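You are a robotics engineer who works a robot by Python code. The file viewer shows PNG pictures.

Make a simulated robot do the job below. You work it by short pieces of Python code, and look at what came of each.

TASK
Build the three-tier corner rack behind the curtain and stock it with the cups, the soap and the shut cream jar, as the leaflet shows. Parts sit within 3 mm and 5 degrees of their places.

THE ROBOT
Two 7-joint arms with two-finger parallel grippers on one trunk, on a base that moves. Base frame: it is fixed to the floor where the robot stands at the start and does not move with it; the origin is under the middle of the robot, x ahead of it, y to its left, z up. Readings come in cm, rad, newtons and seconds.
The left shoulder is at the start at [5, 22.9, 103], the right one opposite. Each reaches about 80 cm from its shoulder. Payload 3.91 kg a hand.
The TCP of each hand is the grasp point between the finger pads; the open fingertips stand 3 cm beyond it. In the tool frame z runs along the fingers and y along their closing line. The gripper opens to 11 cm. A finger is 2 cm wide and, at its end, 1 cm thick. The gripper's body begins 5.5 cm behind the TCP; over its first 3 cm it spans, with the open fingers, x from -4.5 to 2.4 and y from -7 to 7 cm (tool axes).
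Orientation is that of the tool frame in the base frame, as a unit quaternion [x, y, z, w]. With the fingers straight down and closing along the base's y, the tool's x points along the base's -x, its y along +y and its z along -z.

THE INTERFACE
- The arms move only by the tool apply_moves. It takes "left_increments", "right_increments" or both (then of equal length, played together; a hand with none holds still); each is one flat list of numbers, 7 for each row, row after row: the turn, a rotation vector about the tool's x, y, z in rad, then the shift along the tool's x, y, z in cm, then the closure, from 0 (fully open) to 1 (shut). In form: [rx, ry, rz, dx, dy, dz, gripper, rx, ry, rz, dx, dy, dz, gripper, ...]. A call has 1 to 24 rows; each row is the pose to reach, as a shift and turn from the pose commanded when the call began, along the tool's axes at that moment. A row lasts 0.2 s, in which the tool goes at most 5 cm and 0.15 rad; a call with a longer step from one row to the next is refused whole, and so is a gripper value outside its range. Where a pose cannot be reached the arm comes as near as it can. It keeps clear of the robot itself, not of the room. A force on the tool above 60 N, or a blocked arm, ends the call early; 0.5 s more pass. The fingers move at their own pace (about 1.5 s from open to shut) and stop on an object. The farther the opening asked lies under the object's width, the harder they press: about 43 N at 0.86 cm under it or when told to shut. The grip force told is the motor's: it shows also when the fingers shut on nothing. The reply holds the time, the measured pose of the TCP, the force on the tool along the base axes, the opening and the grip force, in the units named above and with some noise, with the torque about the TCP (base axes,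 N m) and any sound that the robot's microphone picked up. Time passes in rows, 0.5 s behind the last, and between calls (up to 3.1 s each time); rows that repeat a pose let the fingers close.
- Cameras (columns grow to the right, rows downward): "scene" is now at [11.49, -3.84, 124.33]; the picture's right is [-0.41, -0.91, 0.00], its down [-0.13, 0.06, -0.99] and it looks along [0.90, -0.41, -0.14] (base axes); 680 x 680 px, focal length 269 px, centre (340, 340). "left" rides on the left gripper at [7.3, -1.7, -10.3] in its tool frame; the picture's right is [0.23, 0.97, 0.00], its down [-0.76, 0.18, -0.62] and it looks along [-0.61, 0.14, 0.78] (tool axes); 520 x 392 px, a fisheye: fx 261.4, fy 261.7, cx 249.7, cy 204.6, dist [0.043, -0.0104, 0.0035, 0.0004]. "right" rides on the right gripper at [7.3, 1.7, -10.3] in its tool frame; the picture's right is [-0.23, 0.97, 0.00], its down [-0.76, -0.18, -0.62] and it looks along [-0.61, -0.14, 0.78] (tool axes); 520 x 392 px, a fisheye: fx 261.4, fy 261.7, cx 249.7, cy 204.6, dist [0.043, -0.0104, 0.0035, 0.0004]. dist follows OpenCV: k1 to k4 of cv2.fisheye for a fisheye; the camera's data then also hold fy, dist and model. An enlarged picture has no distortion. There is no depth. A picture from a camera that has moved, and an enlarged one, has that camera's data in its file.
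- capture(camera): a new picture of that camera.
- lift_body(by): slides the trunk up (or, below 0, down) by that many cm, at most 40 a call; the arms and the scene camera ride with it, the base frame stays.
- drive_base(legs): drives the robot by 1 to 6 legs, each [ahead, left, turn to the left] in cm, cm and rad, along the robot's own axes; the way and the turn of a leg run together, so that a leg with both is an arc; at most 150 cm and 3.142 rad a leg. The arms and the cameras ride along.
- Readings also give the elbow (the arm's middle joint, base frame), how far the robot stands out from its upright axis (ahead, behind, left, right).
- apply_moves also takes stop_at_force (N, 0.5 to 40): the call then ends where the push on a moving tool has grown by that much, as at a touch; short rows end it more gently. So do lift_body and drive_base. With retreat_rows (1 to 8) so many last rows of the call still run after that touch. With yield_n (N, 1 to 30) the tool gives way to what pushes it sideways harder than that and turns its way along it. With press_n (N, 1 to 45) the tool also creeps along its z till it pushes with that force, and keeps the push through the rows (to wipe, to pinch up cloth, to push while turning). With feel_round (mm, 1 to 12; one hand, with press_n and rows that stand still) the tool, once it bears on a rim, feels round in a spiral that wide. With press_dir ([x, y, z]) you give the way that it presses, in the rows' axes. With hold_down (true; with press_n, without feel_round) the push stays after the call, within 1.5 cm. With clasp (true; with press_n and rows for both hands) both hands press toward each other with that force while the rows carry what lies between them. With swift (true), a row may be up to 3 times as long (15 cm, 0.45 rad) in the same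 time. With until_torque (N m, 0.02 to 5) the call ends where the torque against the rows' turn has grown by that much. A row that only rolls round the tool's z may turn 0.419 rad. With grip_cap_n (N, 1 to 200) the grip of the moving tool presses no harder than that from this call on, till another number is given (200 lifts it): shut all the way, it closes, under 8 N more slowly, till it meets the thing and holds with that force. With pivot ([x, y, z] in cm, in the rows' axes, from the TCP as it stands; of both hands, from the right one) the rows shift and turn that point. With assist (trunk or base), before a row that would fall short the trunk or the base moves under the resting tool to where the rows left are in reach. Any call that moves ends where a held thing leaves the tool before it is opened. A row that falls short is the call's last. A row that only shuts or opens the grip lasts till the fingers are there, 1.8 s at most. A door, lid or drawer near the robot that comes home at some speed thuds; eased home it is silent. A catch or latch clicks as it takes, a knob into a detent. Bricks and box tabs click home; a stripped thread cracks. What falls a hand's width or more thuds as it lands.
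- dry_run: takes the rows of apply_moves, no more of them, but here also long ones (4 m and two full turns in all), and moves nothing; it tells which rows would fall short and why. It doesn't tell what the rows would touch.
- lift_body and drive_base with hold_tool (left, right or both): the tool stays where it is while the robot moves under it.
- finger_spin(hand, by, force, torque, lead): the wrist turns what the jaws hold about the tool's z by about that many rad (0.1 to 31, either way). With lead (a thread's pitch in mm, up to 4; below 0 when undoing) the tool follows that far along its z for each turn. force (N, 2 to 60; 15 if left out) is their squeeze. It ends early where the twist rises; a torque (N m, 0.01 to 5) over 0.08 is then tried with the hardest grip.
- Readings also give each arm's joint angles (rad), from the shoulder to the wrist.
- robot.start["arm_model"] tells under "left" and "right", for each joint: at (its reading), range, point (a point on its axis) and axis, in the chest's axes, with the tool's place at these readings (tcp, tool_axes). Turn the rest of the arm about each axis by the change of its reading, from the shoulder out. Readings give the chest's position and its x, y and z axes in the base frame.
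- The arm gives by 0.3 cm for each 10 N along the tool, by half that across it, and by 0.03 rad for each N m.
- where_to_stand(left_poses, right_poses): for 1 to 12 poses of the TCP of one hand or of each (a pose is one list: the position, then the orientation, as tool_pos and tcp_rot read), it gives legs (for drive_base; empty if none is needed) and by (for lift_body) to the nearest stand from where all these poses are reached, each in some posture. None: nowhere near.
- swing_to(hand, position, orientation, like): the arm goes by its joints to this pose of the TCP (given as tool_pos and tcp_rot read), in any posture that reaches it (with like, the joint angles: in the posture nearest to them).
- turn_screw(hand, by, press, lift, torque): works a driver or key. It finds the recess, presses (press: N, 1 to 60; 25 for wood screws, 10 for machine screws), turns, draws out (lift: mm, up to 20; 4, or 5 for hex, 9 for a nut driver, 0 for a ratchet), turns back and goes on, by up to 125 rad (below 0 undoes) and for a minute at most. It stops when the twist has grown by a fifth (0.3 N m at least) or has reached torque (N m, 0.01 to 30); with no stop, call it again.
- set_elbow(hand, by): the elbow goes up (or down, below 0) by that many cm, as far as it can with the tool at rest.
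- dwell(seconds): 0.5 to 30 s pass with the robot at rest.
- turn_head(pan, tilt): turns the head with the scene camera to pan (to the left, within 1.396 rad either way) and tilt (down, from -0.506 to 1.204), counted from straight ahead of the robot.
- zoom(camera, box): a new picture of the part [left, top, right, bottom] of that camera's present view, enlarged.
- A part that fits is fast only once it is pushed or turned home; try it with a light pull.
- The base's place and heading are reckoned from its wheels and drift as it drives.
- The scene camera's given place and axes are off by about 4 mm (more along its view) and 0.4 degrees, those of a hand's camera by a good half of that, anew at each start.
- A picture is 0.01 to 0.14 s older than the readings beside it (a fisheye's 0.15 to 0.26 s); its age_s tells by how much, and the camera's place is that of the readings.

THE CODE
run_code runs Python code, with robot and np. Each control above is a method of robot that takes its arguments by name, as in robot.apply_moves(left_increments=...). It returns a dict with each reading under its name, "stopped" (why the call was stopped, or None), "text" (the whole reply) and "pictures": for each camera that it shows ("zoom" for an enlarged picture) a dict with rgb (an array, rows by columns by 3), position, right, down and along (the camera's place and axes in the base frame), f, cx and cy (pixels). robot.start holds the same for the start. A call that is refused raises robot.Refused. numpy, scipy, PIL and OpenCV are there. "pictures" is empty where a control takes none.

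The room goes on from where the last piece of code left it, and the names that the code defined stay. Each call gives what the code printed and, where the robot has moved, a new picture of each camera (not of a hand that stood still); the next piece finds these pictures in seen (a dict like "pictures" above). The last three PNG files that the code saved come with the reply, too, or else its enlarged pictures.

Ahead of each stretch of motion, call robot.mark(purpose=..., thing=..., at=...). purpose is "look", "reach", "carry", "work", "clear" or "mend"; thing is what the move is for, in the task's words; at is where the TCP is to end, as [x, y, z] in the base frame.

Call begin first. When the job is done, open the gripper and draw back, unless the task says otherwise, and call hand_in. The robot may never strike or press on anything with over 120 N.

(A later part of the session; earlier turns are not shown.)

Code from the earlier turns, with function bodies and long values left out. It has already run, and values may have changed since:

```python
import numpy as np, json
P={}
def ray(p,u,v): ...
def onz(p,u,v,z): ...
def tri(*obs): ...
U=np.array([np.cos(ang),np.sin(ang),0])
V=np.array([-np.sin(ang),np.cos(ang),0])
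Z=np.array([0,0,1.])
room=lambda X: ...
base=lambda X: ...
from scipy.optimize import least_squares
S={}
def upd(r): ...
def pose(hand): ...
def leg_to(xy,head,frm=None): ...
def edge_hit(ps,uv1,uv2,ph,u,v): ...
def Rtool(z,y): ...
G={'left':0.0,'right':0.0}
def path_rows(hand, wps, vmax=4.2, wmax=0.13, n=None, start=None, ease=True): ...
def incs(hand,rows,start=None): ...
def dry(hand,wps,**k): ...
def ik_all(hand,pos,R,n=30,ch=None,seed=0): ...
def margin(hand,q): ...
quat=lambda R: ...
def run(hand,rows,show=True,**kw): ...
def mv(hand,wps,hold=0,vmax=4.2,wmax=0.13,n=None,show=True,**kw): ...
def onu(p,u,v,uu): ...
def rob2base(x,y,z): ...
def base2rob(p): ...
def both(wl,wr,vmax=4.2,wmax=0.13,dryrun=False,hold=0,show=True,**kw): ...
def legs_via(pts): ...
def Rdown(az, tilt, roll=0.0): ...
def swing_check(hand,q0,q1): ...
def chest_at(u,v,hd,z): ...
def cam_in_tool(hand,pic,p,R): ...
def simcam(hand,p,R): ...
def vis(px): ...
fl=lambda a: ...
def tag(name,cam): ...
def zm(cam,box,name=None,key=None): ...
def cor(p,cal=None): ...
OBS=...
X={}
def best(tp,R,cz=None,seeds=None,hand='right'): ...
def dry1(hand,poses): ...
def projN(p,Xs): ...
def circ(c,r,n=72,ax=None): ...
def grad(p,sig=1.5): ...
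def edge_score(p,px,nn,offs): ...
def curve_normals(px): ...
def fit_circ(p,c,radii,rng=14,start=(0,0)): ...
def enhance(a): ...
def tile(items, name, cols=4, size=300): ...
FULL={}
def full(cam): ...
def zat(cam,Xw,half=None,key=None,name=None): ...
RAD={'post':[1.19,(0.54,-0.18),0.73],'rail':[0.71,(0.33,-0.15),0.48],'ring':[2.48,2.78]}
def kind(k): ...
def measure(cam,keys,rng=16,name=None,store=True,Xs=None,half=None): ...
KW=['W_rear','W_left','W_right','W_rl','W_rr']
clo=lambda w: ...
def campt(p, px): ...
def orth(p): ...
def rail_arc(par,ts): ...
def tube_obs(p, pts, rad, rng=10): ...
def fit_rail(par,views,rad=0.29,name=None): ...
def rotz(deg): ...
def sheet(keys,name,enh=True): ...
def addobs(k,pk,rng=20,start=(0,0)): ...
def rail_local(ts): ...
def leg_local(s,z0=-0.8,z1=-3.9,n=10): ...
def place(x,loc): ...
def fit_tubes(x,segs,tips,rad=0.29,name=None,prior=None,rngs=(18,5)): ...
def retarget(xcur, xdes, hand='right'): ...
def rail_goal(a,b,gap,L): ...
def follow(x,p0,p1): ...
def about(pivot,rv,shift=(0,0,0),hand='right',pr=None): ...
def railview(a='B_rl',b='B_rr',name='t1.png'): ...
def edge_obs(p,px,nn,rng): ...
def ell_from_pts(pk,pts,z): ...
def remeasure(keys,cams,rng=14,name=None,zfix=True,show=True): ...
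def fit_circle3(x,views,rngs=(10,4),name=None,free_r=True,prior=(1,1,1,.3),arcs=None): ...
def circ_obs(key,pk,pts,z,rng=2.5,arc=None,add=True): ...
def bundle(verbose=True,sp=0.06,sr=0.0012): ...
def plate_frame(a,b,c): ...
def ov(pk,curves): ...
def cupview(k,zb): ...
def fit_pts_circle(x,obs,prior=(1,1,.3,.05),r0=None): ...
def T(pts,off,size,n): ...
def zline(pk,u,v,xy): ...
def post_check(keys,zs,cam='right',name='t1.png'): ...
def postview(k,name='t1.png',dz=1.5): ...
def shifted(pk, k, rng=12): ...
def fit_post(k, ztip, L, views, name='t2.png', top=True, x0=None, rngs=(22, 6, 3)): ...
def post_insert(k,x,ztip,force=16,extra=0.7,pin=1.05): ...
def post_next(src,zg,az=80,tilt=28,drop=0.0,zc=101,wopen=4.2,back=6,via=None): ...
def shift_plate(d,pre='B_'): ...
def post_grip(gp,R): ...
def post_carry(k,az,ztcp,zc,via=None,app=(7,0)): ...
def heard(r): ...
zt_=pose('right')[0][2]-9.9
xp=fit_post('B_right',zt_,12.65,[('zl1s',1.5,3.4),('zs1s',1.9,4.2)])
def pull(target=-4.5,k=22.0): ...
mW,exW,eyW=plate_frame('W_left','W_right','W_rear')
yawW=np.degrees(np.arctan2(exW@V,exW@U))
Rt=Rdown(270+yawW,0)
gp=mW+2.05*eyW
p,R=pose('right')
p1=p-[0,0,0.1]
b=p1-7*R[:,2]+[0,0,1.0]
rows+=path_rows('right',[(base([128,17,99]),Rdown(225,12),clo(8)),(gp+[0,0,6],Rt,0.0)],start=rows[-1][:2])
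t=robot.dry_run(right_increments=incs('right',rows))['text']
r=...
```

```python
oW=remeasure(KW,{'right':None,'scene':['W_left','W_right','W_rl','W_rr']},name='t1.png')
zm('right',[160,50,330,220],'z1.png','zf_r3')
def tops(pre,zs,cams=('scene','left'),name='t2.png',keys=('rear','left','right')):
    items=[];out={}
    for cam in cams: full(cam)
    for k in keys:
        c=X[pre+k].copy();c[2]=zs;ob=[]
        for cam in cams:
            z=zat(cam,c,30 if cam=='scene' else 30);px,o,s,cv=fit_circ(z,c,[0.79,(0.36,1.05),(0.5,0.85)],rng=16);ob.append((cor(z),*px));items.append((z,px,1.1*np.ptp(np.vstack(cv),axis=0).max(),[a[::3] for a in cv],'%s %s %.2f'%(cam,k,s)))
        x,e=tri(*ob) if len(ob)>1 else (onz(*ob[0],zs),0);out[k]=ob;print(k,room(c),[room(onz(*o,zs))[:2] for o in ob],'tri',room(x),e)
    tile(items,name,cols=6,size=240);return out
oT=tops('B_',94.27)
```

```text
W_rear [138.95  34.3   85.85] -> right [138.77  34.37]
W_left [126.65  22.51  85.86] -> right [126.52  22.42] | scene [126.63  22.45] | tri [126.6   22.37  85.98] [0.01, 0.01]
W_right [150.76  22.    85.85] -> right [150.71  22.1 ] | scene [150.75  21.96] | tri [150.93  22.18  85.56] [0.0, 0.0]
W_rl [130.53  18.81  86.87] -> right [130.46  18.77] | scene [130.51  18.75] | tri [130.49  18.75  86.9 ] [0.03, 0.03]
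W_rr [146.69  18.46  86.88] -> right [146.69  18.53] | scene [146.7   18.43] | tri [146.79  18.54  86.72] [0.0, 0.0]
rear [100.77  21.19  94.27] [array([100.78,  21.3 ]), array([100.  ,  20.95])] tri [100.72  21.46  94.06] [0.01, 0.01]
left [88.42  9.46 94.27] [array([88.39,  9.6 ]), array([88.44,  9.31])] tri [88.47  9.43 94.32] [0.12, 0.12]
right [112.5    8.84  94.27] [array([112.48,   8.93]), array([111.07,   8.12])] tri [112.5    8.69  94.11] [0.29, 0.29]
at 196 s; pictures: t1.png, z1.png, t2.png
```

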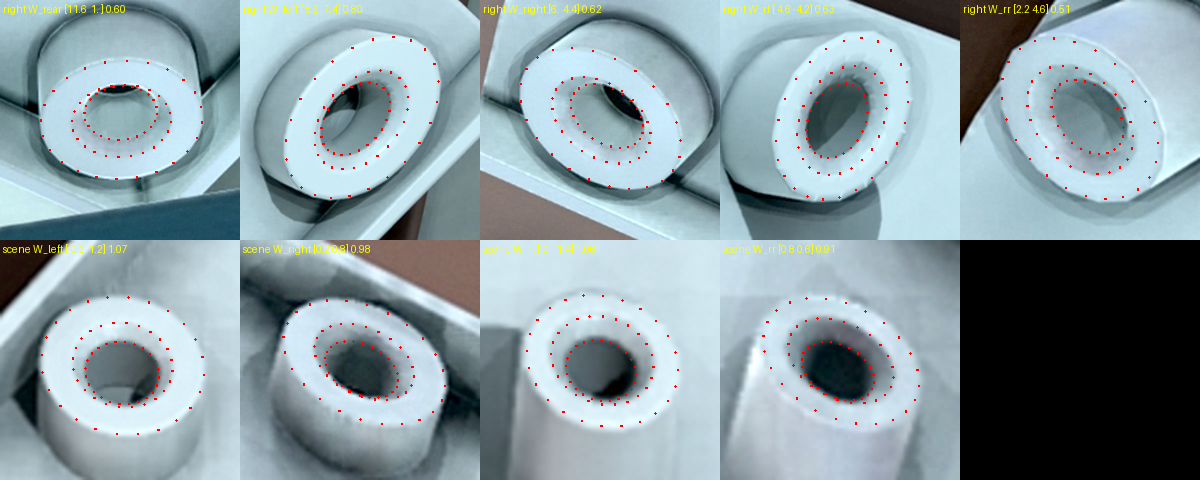

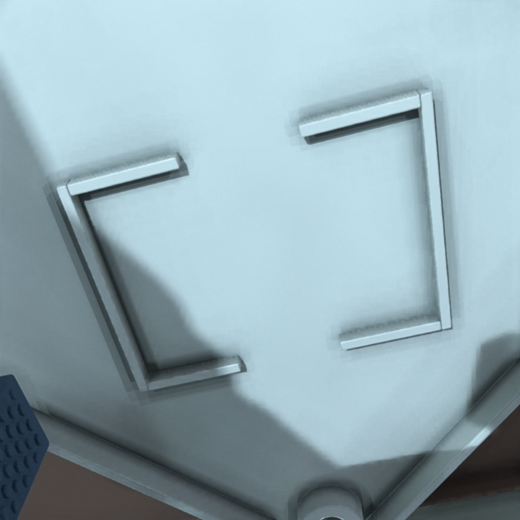

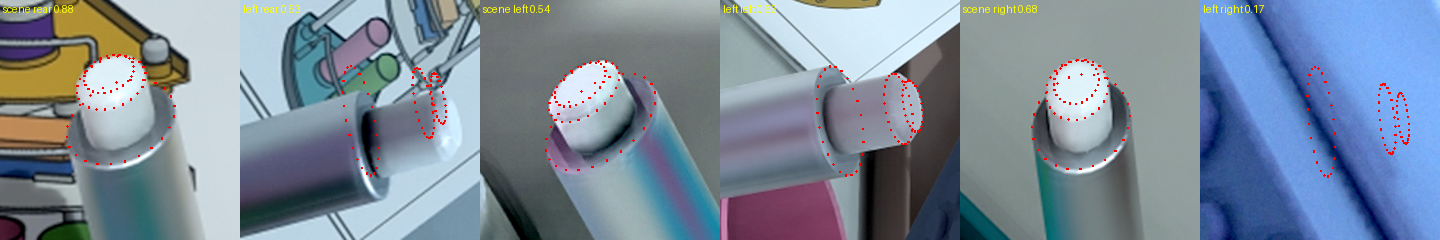

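```python
F=np.array([onz(cor(P['zf_r3']),u,v,85.25) for u,v in [(58,186),(432,91),(137,392),(452,329)]]);print([room(f) for f in F],room(F.mean(0)))
gp=F.mean(0);gp[2]=87.67
rows=path_rows('right',[(gp+[0,0,0.6],Rt,0.0)],vmax=2.4)
r=run('right',rows,show=False)
p,R=pose('right');print(room(p))
rows=[(gp+[0,0,d],Rt,0.0) for d in (0.4,0.25,0.1,-0.05,-0.2,-0.35)]
r=run('right',rows,stop_at_force=3)
zm('right',[90,110,200,220],None,'zr1');zm('right',[300,90,410,200],None,'zr2');full('scene');zat('scene',gp-3*Z,40,'zs1');sheet(['zr1','zr2','zs1'],'t1.png')
```

```text
[array([143.46,  20.95,  85.25]), array([133.64,  21.1 ,  85.25]), array([143.72,  27.42,  85.25]), array([133.71,  27.63,  85.25])] [138.63  24.27  85.25]
[138.57  24.29  88.28]
t 199.1 stopped: stopped in row 6 (right hand): the force on the tool changed by as much as was asked; the commanded pose now lies on the row's line, as far along as the tool got | base [101.99, -61.73, 1.285] chest z 123.3
  right pos [140.07, -13.66, 87.87] room [138.63  24.27  87.87] q [-0.594, 0.805, -0.001, 0.0] F [-0.5, 0.2, -0.3] T [0.01, 0.05, 0.02] w 10.84 gf 0.1 
     j [1.215, 0.518, -1.477, 1.065, -1.803, 1.353, -2.573] elbow [151.75  -1.84 113.97]
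  >> right joints allow a turn about the tool's z of: [5.934, -0.349]
  >> stopped in row 6 (right hand): the force on the tool changed by as much as was asked; the commanded pose now lies on the row's line, as far along as the tool got
at 199 s; pictures: scene, right, t1.png
```

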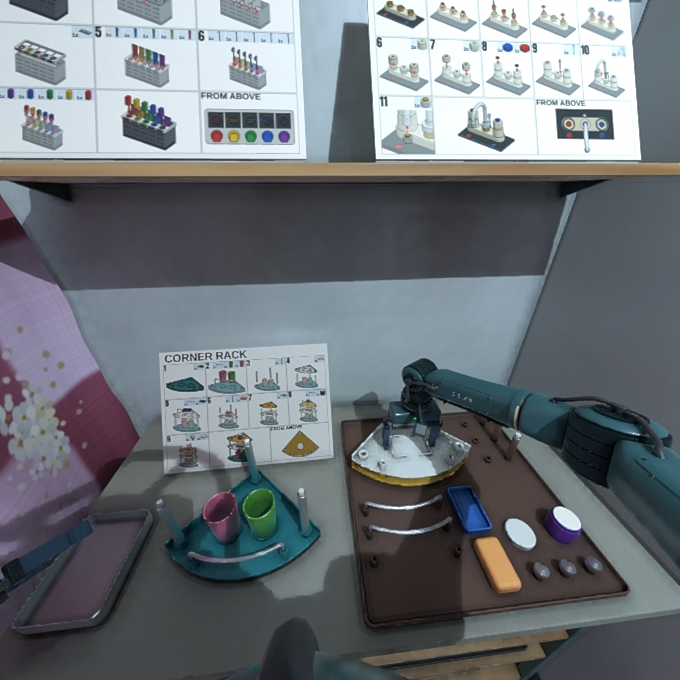

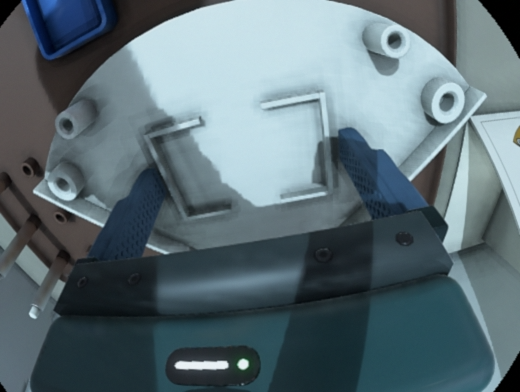

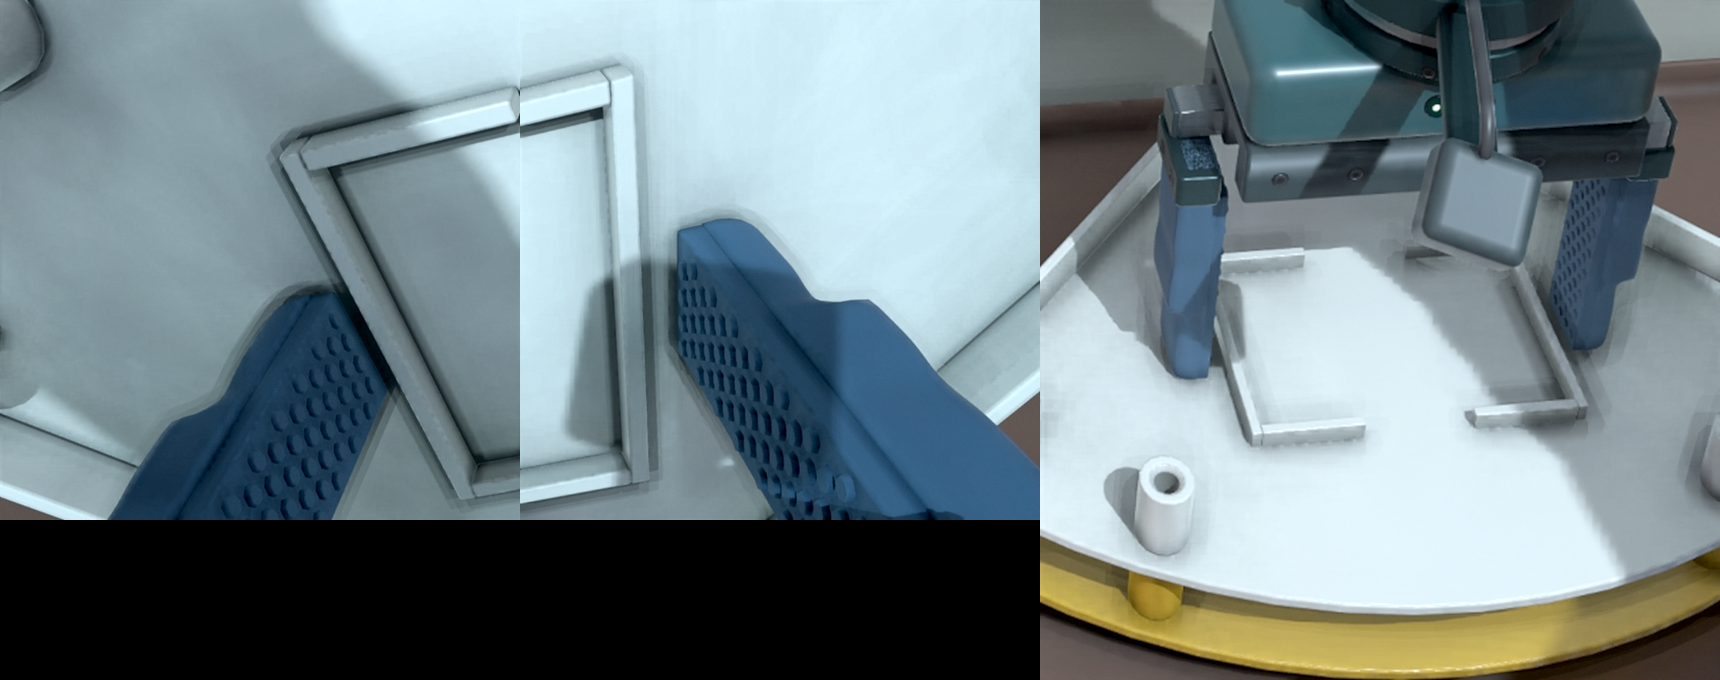

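```python
p,R=pose('right')
r=run('right',[(p,R,1.0)],grip_cap_n=200)
gw=pose('right')
def tier_pose(pre,cams,x0,rng=14,name='t1.png',prior=(.5,.5,.3,.03,.03,.03),extra=None):
    loc={'rear':(0,12.045,0),'left':(-12.05,0,0),'right':(12.05,0,0),'rl':(-8.08,-3.615,1.02),'rr':(8.08,-3.615,1.02)}
    ob=[];items=[]
    for cam,ks in cams.items():
        full(cam)
        for k in ks:
            c=place(x0,loc[k])[0];z=zat(cam,c);px,o,s,cv=fit_circ(z,c,RAD[kind('x_'+k)],rng=rng);z.pop('_g',None);ob.append((cor(z),loc[k],px))
            items.append((z,px,max(30,0.75*np.ptp(np.vstack(cv),axis=0).max()),[a[::3] for a in cv],'%s %s %s %.2f'%(cam,k,o.round(1),s)))
    def res(x):
        r=[]
        for pc,l,px in ob:
            o,d=ray(pc,*px);q=place(x,l)[0]-o;r+=list((q-d*(q@d))/(0.03 if pc['cam']=='right' else 0.08))
        return np.r_[r,(x-x0)/prior]
    s=least_squares(res,np.array(x0,float),loss='soft_l1');x=s.x
    if name: tile(items,name,cols=5,size=240)
    print('tier',x[:3],np.degrees(x[3:]),'cost',round(s.cost,1),[room(place(x,loc[k])[0]) for k in('left','right','rear')]);return x
xw=tier_pose('W_',{'right':['left','right','rl','rr']},np.r_[room(mW),0,0,np.radians(yawW)],prior=(.5,.5,.3,.003,.003,.03))
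```

```text
t 200.1 stopped: None | base [101.99, -61.73, 1.285] chest z 123.3
  right pos [140.06, -13.66, 87.88] room [138.62  24.27  87.88] q [-0.594, 0.805, -0.001, 0.0] F [-0.8, -0.3, 0.3] T [-0.09, -0.16, -0.01] w 9.74 gf 42.5 
     j [1.215, 0.52, -1.475, 1.066, -1.803, 1.351, -2.573] elbow [152.02  -1.74 113.56]
  >> right joints allow a turn about the tool's z of: [5.934, -0.349]
tier [138.53  22.19  85.85] [ 0.01  0.04 -1.38] cost 1.1 [array([126.48,  22.48,  85.85]), array([150.57,  21.9 ,  85.84]), array([138.82,  34.23,  85.85])]
at 200 s; pictures: scene, right, t1.png
```

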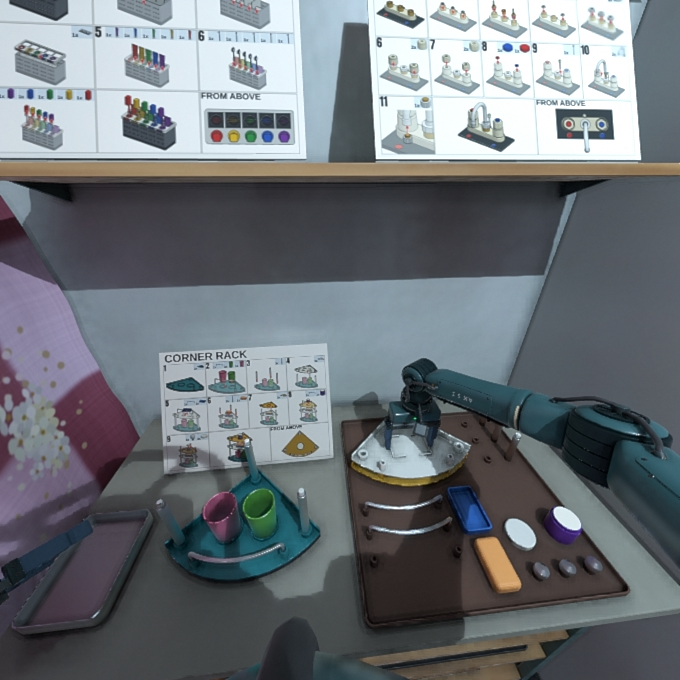

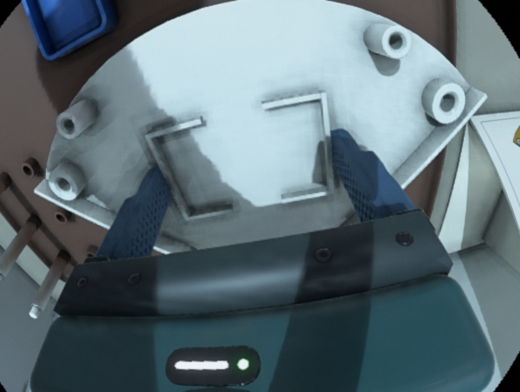

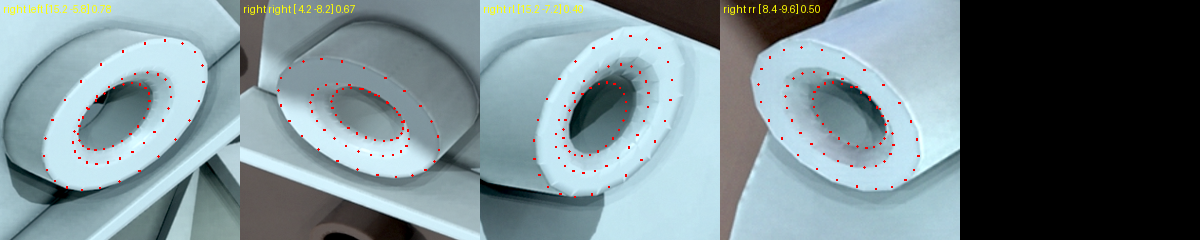

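```python
p,R=pose('right')
robot.mark(purpose="carry", thing="white tier", at=fl(base([100.5,11.3,98.8])))
rows=[(p+[0,0,d],R,1.0) for d in (0.3,0.9,1.8,2.7,3.3)]
r=run('right',rows)
xw1=follow(xw,gw,pose('right'))
xw1=tier_pose('W_',{'right':['left','right','rl','rr']},xw1)
zm('left',[310,130,400,220],'z1.png');full('scene');zat('scene',X['W_rl']+4*U,60,'zs1','z2.png')
```

```text
t 201.4 stopped: None | base [101.99, -61.73, 1.285] chest z 123.3
  right pos [140.14, -13.59, 91.18] room [138.67  24.36  91.18] q [-0.594, 0.804, 0.0, 0.0] F [0.3, 0.6, -1.4] T [0.01, 0.01, -0.01] w 9.74 gf 42.4 
     j [1.265, 0.552, -1.463, 1.129, -1.785, 1.414, -2.548] elbow [152.78  -1.69 115.51]
  >> right joints allow a turn about the tool's z of: [5.585, -0.349]
tier [138.56  22.31  89.22] [ 0.02  0.01 -1.24] cost 0.3 [array([126.52,  22.57,  89.23]), array([150.61,  22.05,  89.22]), array([138.82,  34.35,  89.23])]
at 201 s; pictures: scene, right, t1.png, z1.png, z2.png
```

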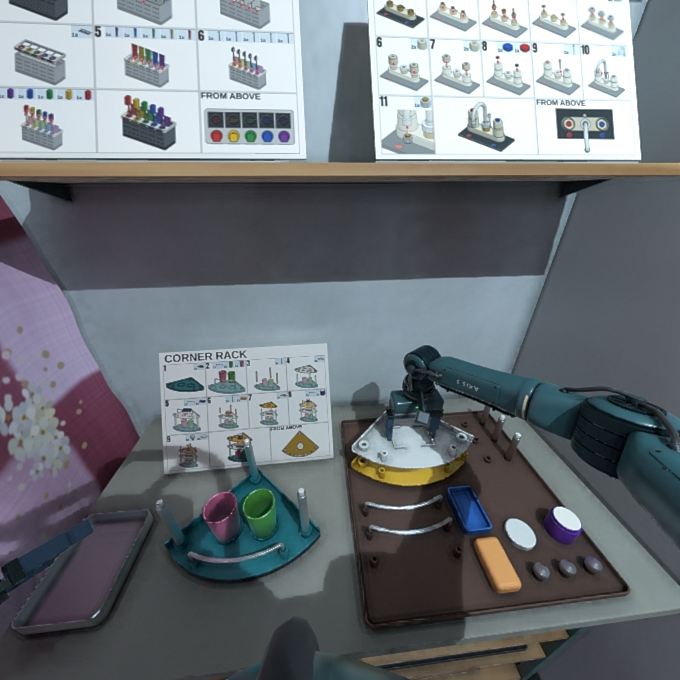

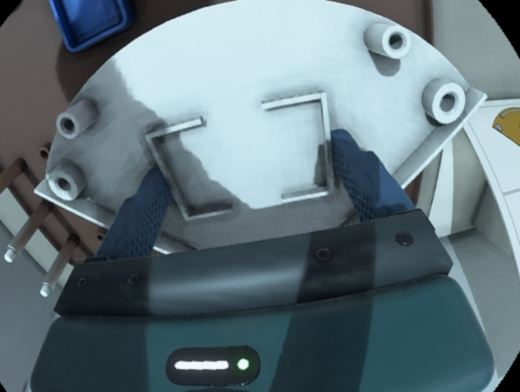

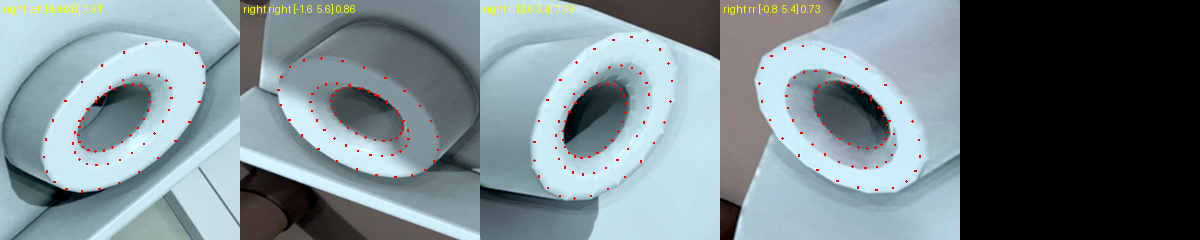

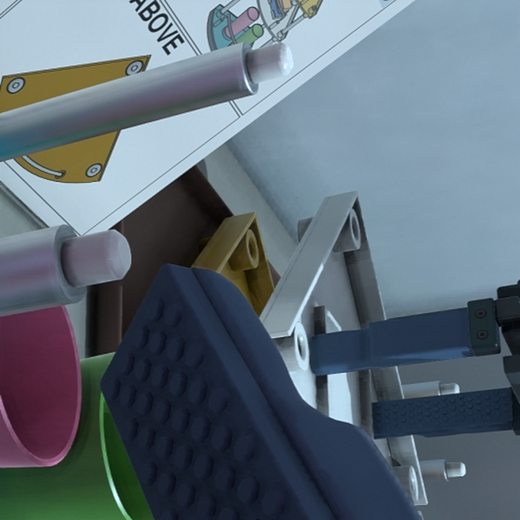

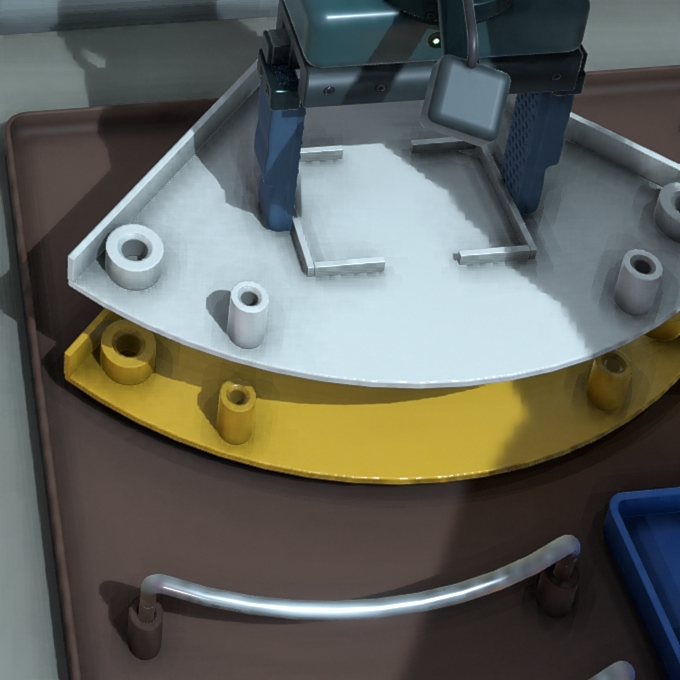

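```python
xd=np.array([100.45,9.17,99.1,0,0,np.radians(-1.5)]);pt,Rt2=retarget(xw1,xd);p,R=pose('right');gw1=pose('right')
w=[(base([137.5,19,99]),R),(base([125,12.5,102.8]),Rt2),(pt+[0,0,1.7]+4*U,Rt2),(pt,Rt2)]
dry('right',w,vmax=3.4)
r=mv('right',w,vmax=3.4)
xw2=follow(xw1,gw1,pose('right'));print(xw2[:3],np.degrees(xw2[3:]))
xw2=tier_pose('W_',{'right':['left','right','rl','rr'],'left':['left','rear','rl'],'scene':['right','rr']},xw2)
def underview(pre,zs,name='t2.png'):
    for c in('scene','left','right'):full(c)
    it=[]
    for cam,k,h in(('left','left',35),('left','rear',24),('scene','right',24),('scene','left',24)):
        c=X[pre+k].copy();c[2]=zs;zat(cam,c+1.5*Z,h,'u_'+cam+k);it.append(ov('u_'+cam+k,[c+np.outer(np.arange(-2,5.1,.5),Z),circ(c,0.8,20)]))
    tile(it,name,cols=4,size=450)
underview('B_',94.27)
```

```text
right 17 every row is in reach
t 205.2 stopped: None | base [101.99, -61.73, 1.285] chest z 123.3
  right pos [99.84, -15.92, 100.74] room [100.46  11.34 100.74] q [-0.594, 0.804, -0.001, 0.0] F [-0.6, -0.1, -1.4] T [-0.03, -0.02, 0.01] w 9.74 gf 42.0 
     j [1.421, -0.241, -1.491, 1.1, -1.754, 1.609, -1.798] elbow [128.95   1.75 119.29]
  >> right joints allow a turn about the tool's z of: [4.887, -1.222]
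[100.35   9.3   98.78] [-0.05 -0.08 -1.24]
tier [100.36   9.14  98.9 ] [ 0.91 -0.18 -1.39] cost 18.7 [array([88.31,  9.43, 98.87]), array([112.4 ,   8.84,  98.94]), array([100.65,  21.17,  99.1 ])]
at 205 s; pictures: scene, right, t1.png, t2.png
```

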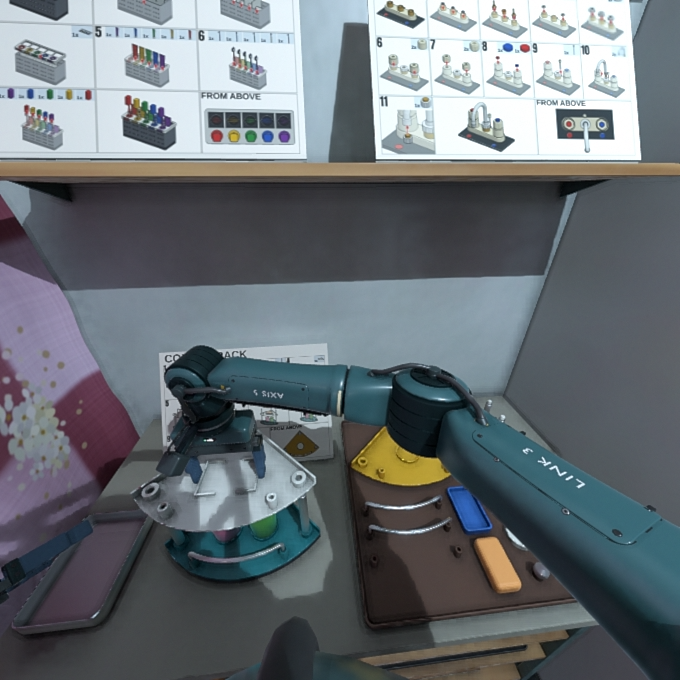

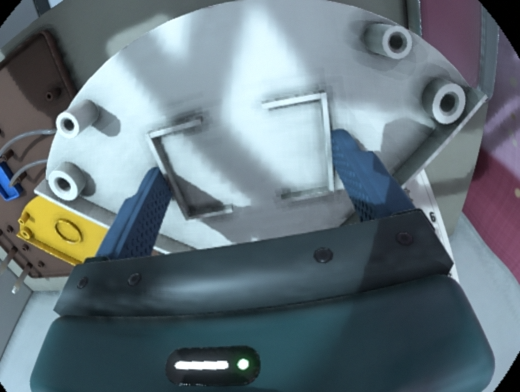

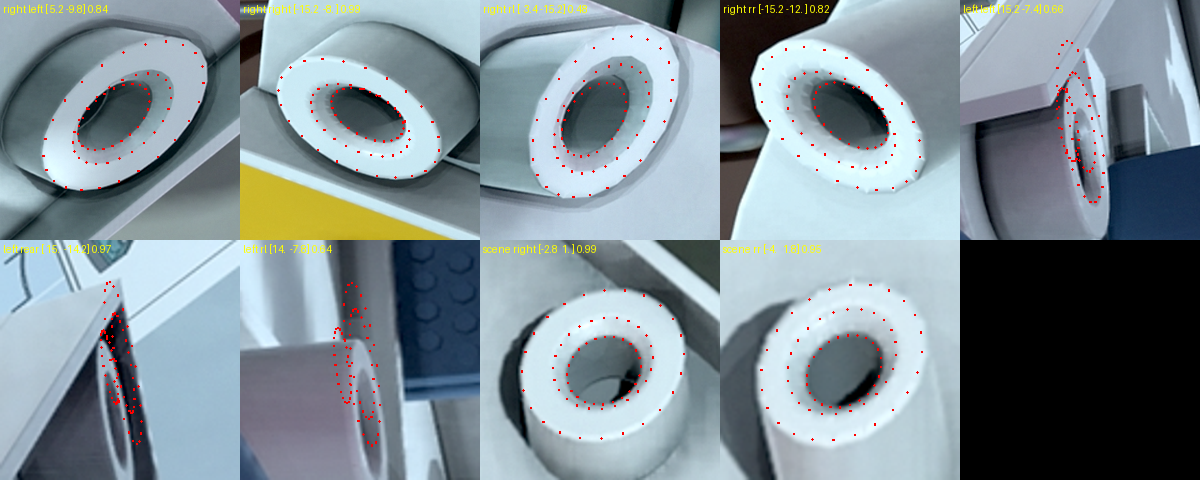

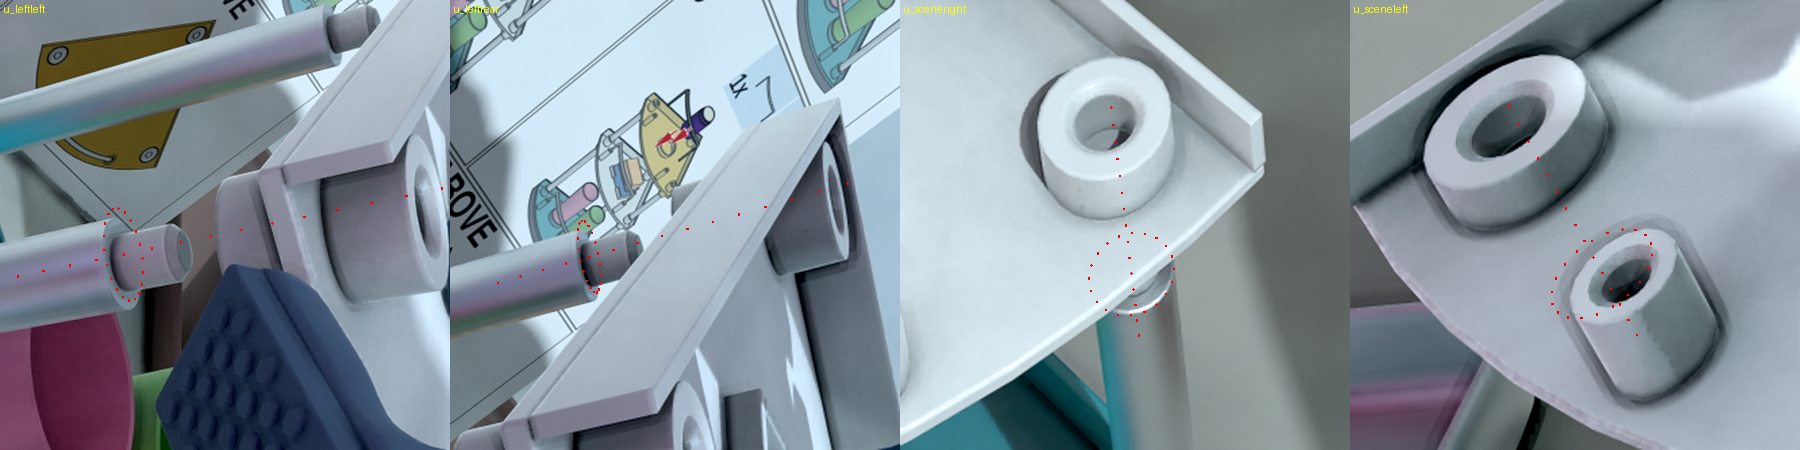

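```python
def full(cam):
    r=robot.capture(camera=cam);upd(r);p=r['pictures'][cam];p['cam']=cam;FULL[cam]=p;return p
print(room(pose('right')[0]),S['right_tcp_rot']);full('right');print(room(pose('right')[0]),S['right_tcp_rot'],S['time_s'])
p,R=pose('right');print(cam_in_tool('right',FULL['right'],p,R))
xa=tier_pose('W_',{'right':['left','right','rl','rr']},xw2,rng=20,prior=(.5,.5,.3,.03,.03,.03))
xb=tier_pose('W_',{'scene':['left','right','rl','rr']},xa,rng=14,prior=(.5,.5,.05,.003,.003,.03),name='t2.png')
```

```text
[100.46  11.34 100.74] [-0.594, 0.804, -0.001, 0.0]
[100.46  11.34 100.74] [-0.594, 0.804, -0.001, 0.0] 205.2
(array([  7.48,   1.69, -10.32]), array([[-0.23, -0.76, -0.61],
       [ 0.97, -0.18, -0.14],
       [ 0.  , -0.62,  0.78]]))
tier [100.38   9.09  98.87] [ 0.09 -0.09 -1.31] cost 0.5 [array([88.33,  9.36, 98.85]), array([112.43,   8.81,  98.89]), array([100.65,  21.13,  98.89])]
tier [100.27   9.22  98.88] [ 0.08 -0.08 -1.33] cost 0.1 [array([88.22,  9.5 , 98.86]), array([112.32,   8.95,  98.89]), array([100.55,  21.27,  98.89])]
at 205 s; pictures: t1.png, t2.png
```

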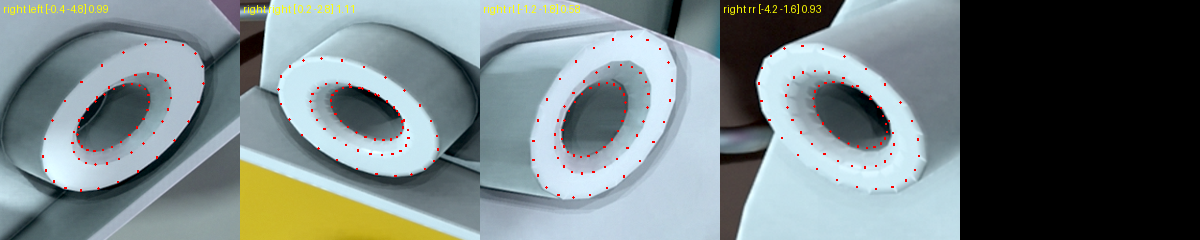

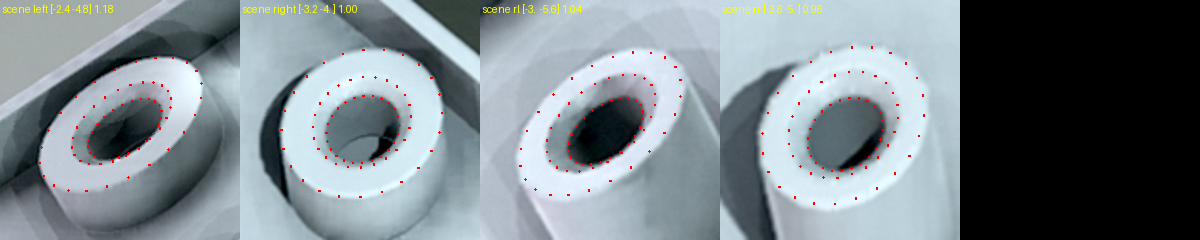

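```python
full('left');it=[]
for k,l in(('left',(-12.05,0,0)),('rear',(0,12.045,0))):
    c=X['B_'+k].copy();c[2]=96;zat('left',c+0.6*Z,30 if k=='left' else 20,'u_'+k)
    t=place(xa,l)[0];pc=cor(P['u_'+k]);w=np.cross(Z,c-pc['position']);w/=np.linalg.norm(w);c0=X['B_'+k]*[1,1,0]
    hh=np.outer(np.arange(-2.8,0.01,.2),Z);hp=np.outer(np.arange(92,94.3,.2),Z)
    it.append(ov('u_'+k,[t+hh+1.19*w,t+hh-1.19*w,circ(t,1.19,30),circ(t-2.8*Z,1.19,30),c0+hp+0.8*w,c0+hp-0.8*w,circ(c0+95.3*Z,0.36,16)]));print(k,room(w))
tile(it,'t1.png',cols=2,size=800)
```

```text
left [-0.47  0.88  0.  ]
rear [-0.56  0.83  0.  ]
at 205 s; pictures: t1.png
```

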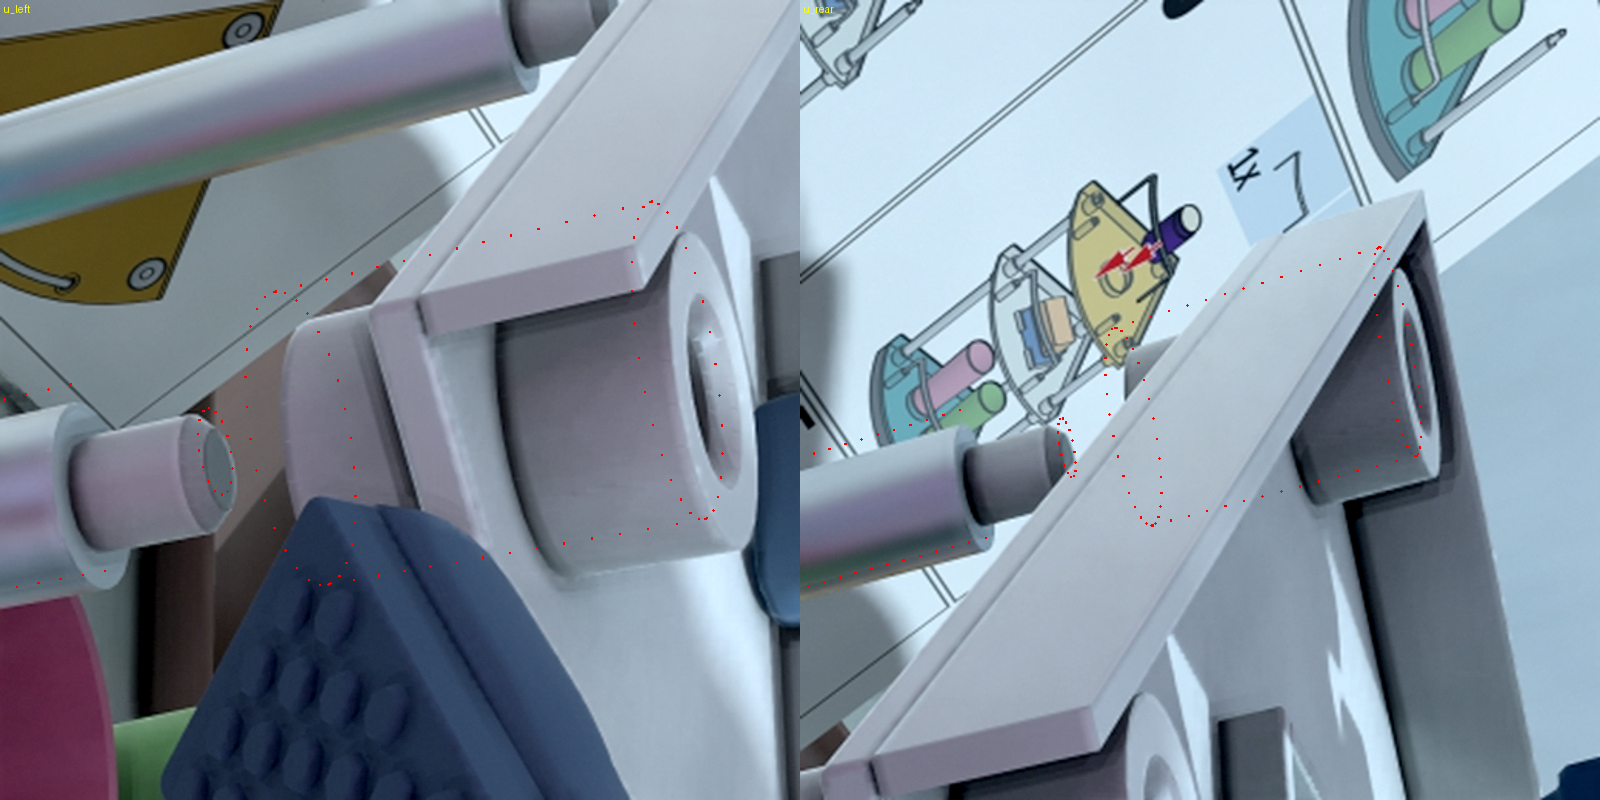

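```python
p,R=pose('right');print(room(p))
p1,R1=about(base([100.4,9.2,99]),np.radians(-0.25)*Z,0.13*U+0.16*V-0.45*Z)
rows=[((p+p1)/2,R1,1.0),(p1,R1,1.0),(p1,R1,1.0)]+[(p1-[0,0,d],R1,1.0) for d in np.arange(0.25,2.6,0.25)]
robot.mark(purpose="work", thing="white tier", at=fl(p1-[0,0,1.6]))
r=run('right',rows,stop_at_force=9)
underview('B_',94.27)
```

```text
[100.46  11.34 100.74]
t 208.2 stopped: stopped in row 12 (right hand): the force on the tool changed by as much as was asked; the commanded pose now lies on the row's line, as far along as the tool got | base [101.98, -61.73, 1.285] chest z 123.29
  right pos [99.96, -15.95, 98.91] room [100.59  11.34  98.91] q [-0.591, 0.807, -0.001, 0.0] F [-0.6, -0.5, 1.7] T [-0.06, -0.01, 0.03] w 9.74 gf 42.3 
     j [1.391, -0.237, -1.517, 1.094, -1.77, 1.578, -1.796] elbow [129.19   1.61 118.36]
  >> right joints allow a turn about the tool's z of: [4.887, -1.222]
  >> stopped in row 12 (right hand): the force on the tool changed by as much as was asked; the commanded pose now lies on the row's line, as far along as the tool got
at 208 s; pictures: scene, right, t2.png
```

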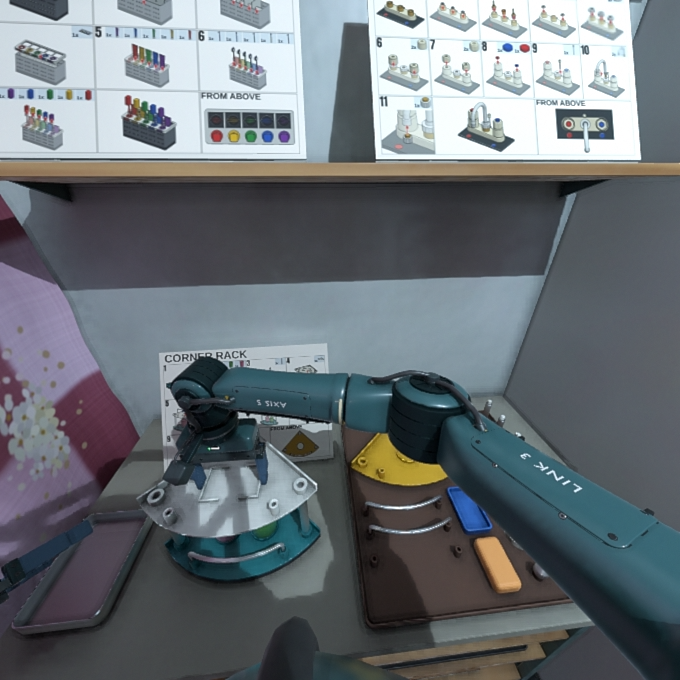

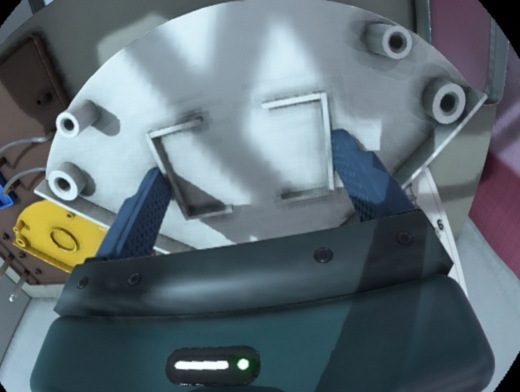

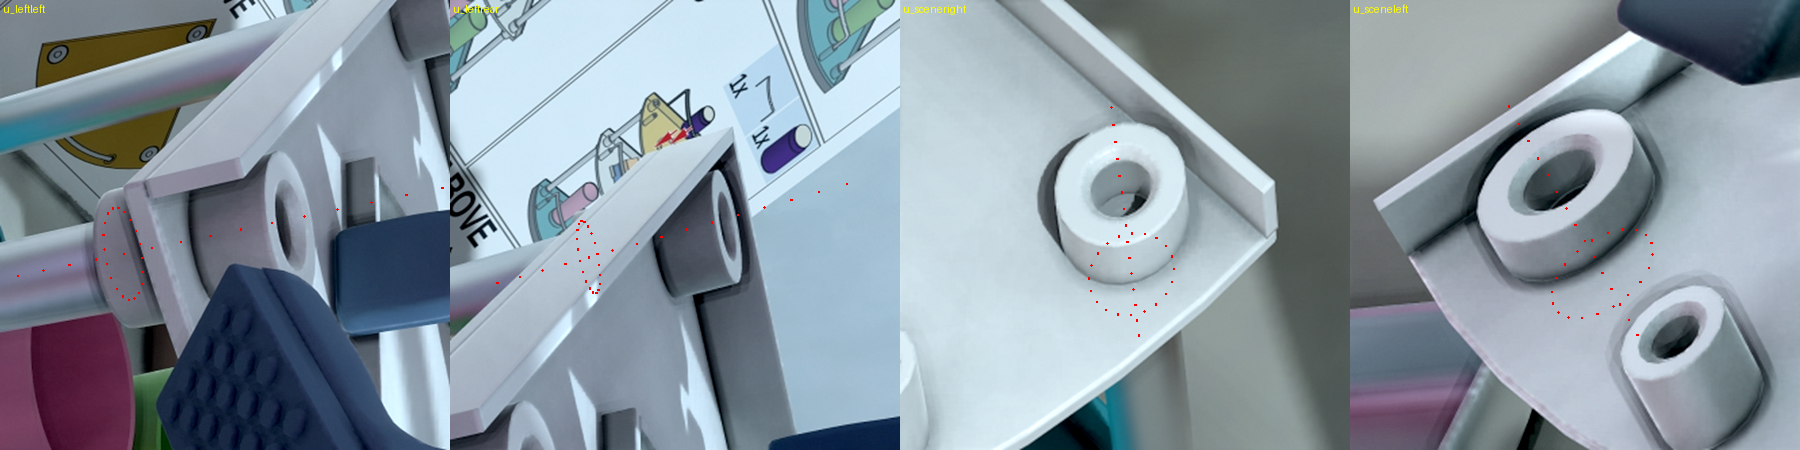

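```python
p,R=pose('right')
rows=[(p-[0,0,d],R,1.0) for d in np.arange(0.25,2.3,0.25)]
r=run('right',rows,stop_at_force=36)
underview('B_',94.27)
```

```text
t 210.4 stopped: stopped in row 9 (right hand): the force on the tool changed by as much as was asked; the commanded pose now lies on the row's line, as far along as the tool got | base [101.98, -61.73, 1.285] chest z 123.26
  right pos [99.91, -15.91, 98.89] room [100.53  11.37  98.89] q [-0.592, 0.806, 0.0, 0.001] F [1.6, -1.4, 2.8] T [0.12, 0.03, 0.12] w 9.74 gf 42.5 
     j [1.395, -0.237, -1.52, 1.093, -1.768, 1.573, -1.799] elbow [128.8    1.69 118.33]
  >> right joints allow a turn about the tool's z of: [4.887, -1.222]
  >> stopped in row 9 (right hand): the force on the tool changed by as much as was asked; the commanded pose now lies on the row's line, as far along as the tool got
at 210 s; pictures: scene, t2.png
```

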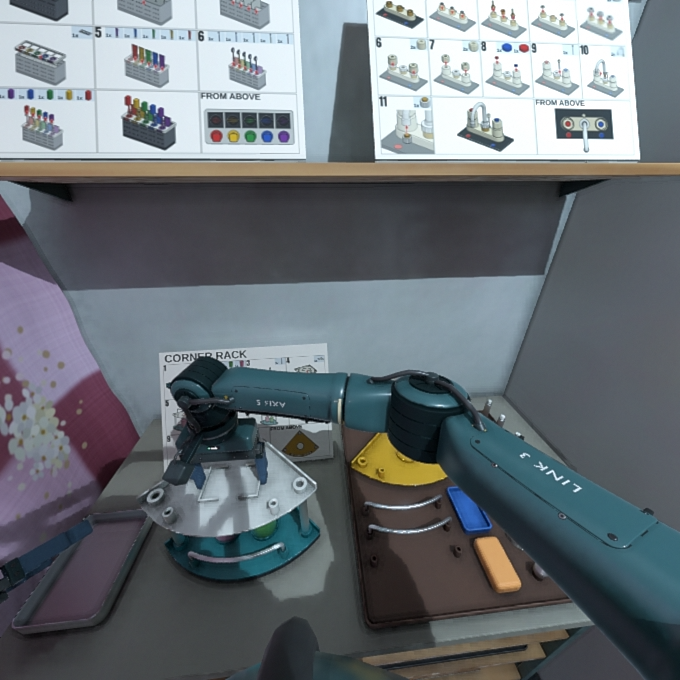

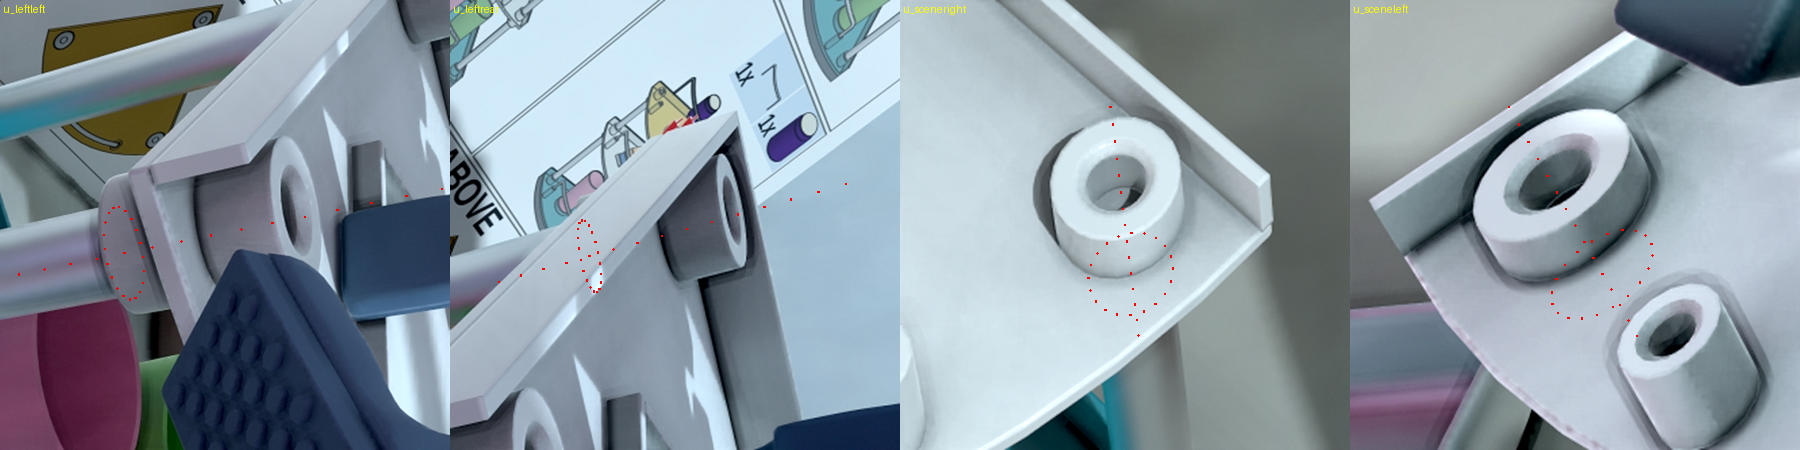

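```python
r=robot.dwell(seconds=0.5);upd(r);full('left');c=X['B_left'].copy();c[2]=95;zat('left',c,28,'ua');z0=S['right_tool_pos'][2]
p,R=pose('right')
r=run('right',[(p+[0,0,d],R,1.0) for d in (0.3,0.6,0.8,0.8,0.8,0.8)]);z1=S['right_tool_pos'][2]
full('left');zat('left',c,28,'ub');print(z0,z1)
cv=[c+np.outer(np.arange(-2,2.6,.25),Z)]
tile([ov('ua',cv),ov('ub',cv)],'t1.png',cols=2,size=800)
```

```text
t 212.2 stopped: None | base [101.99, -61.73, 1.285] chest z 123.3
  right pos [100.1, -16.15, 99.63] room [100.78  11.19  99.63] q [-0.591, 0.807, -0.002, 0.0] F [-0.6, 0.0, -1.6] T [-0.01, -0.02, 0.02] w 9.74 gf 42.1 
     j [1.403, -0.236, -1.511, 1.1, -1.759, 1.585, -1.792] elbow [129.28   1.73 118.7 ]
  >> right joints allow a turn about the tool's z of: [4.887, -1.222]
98.89 99.63
at 212 s; pictures: scene, right, t1.png
```

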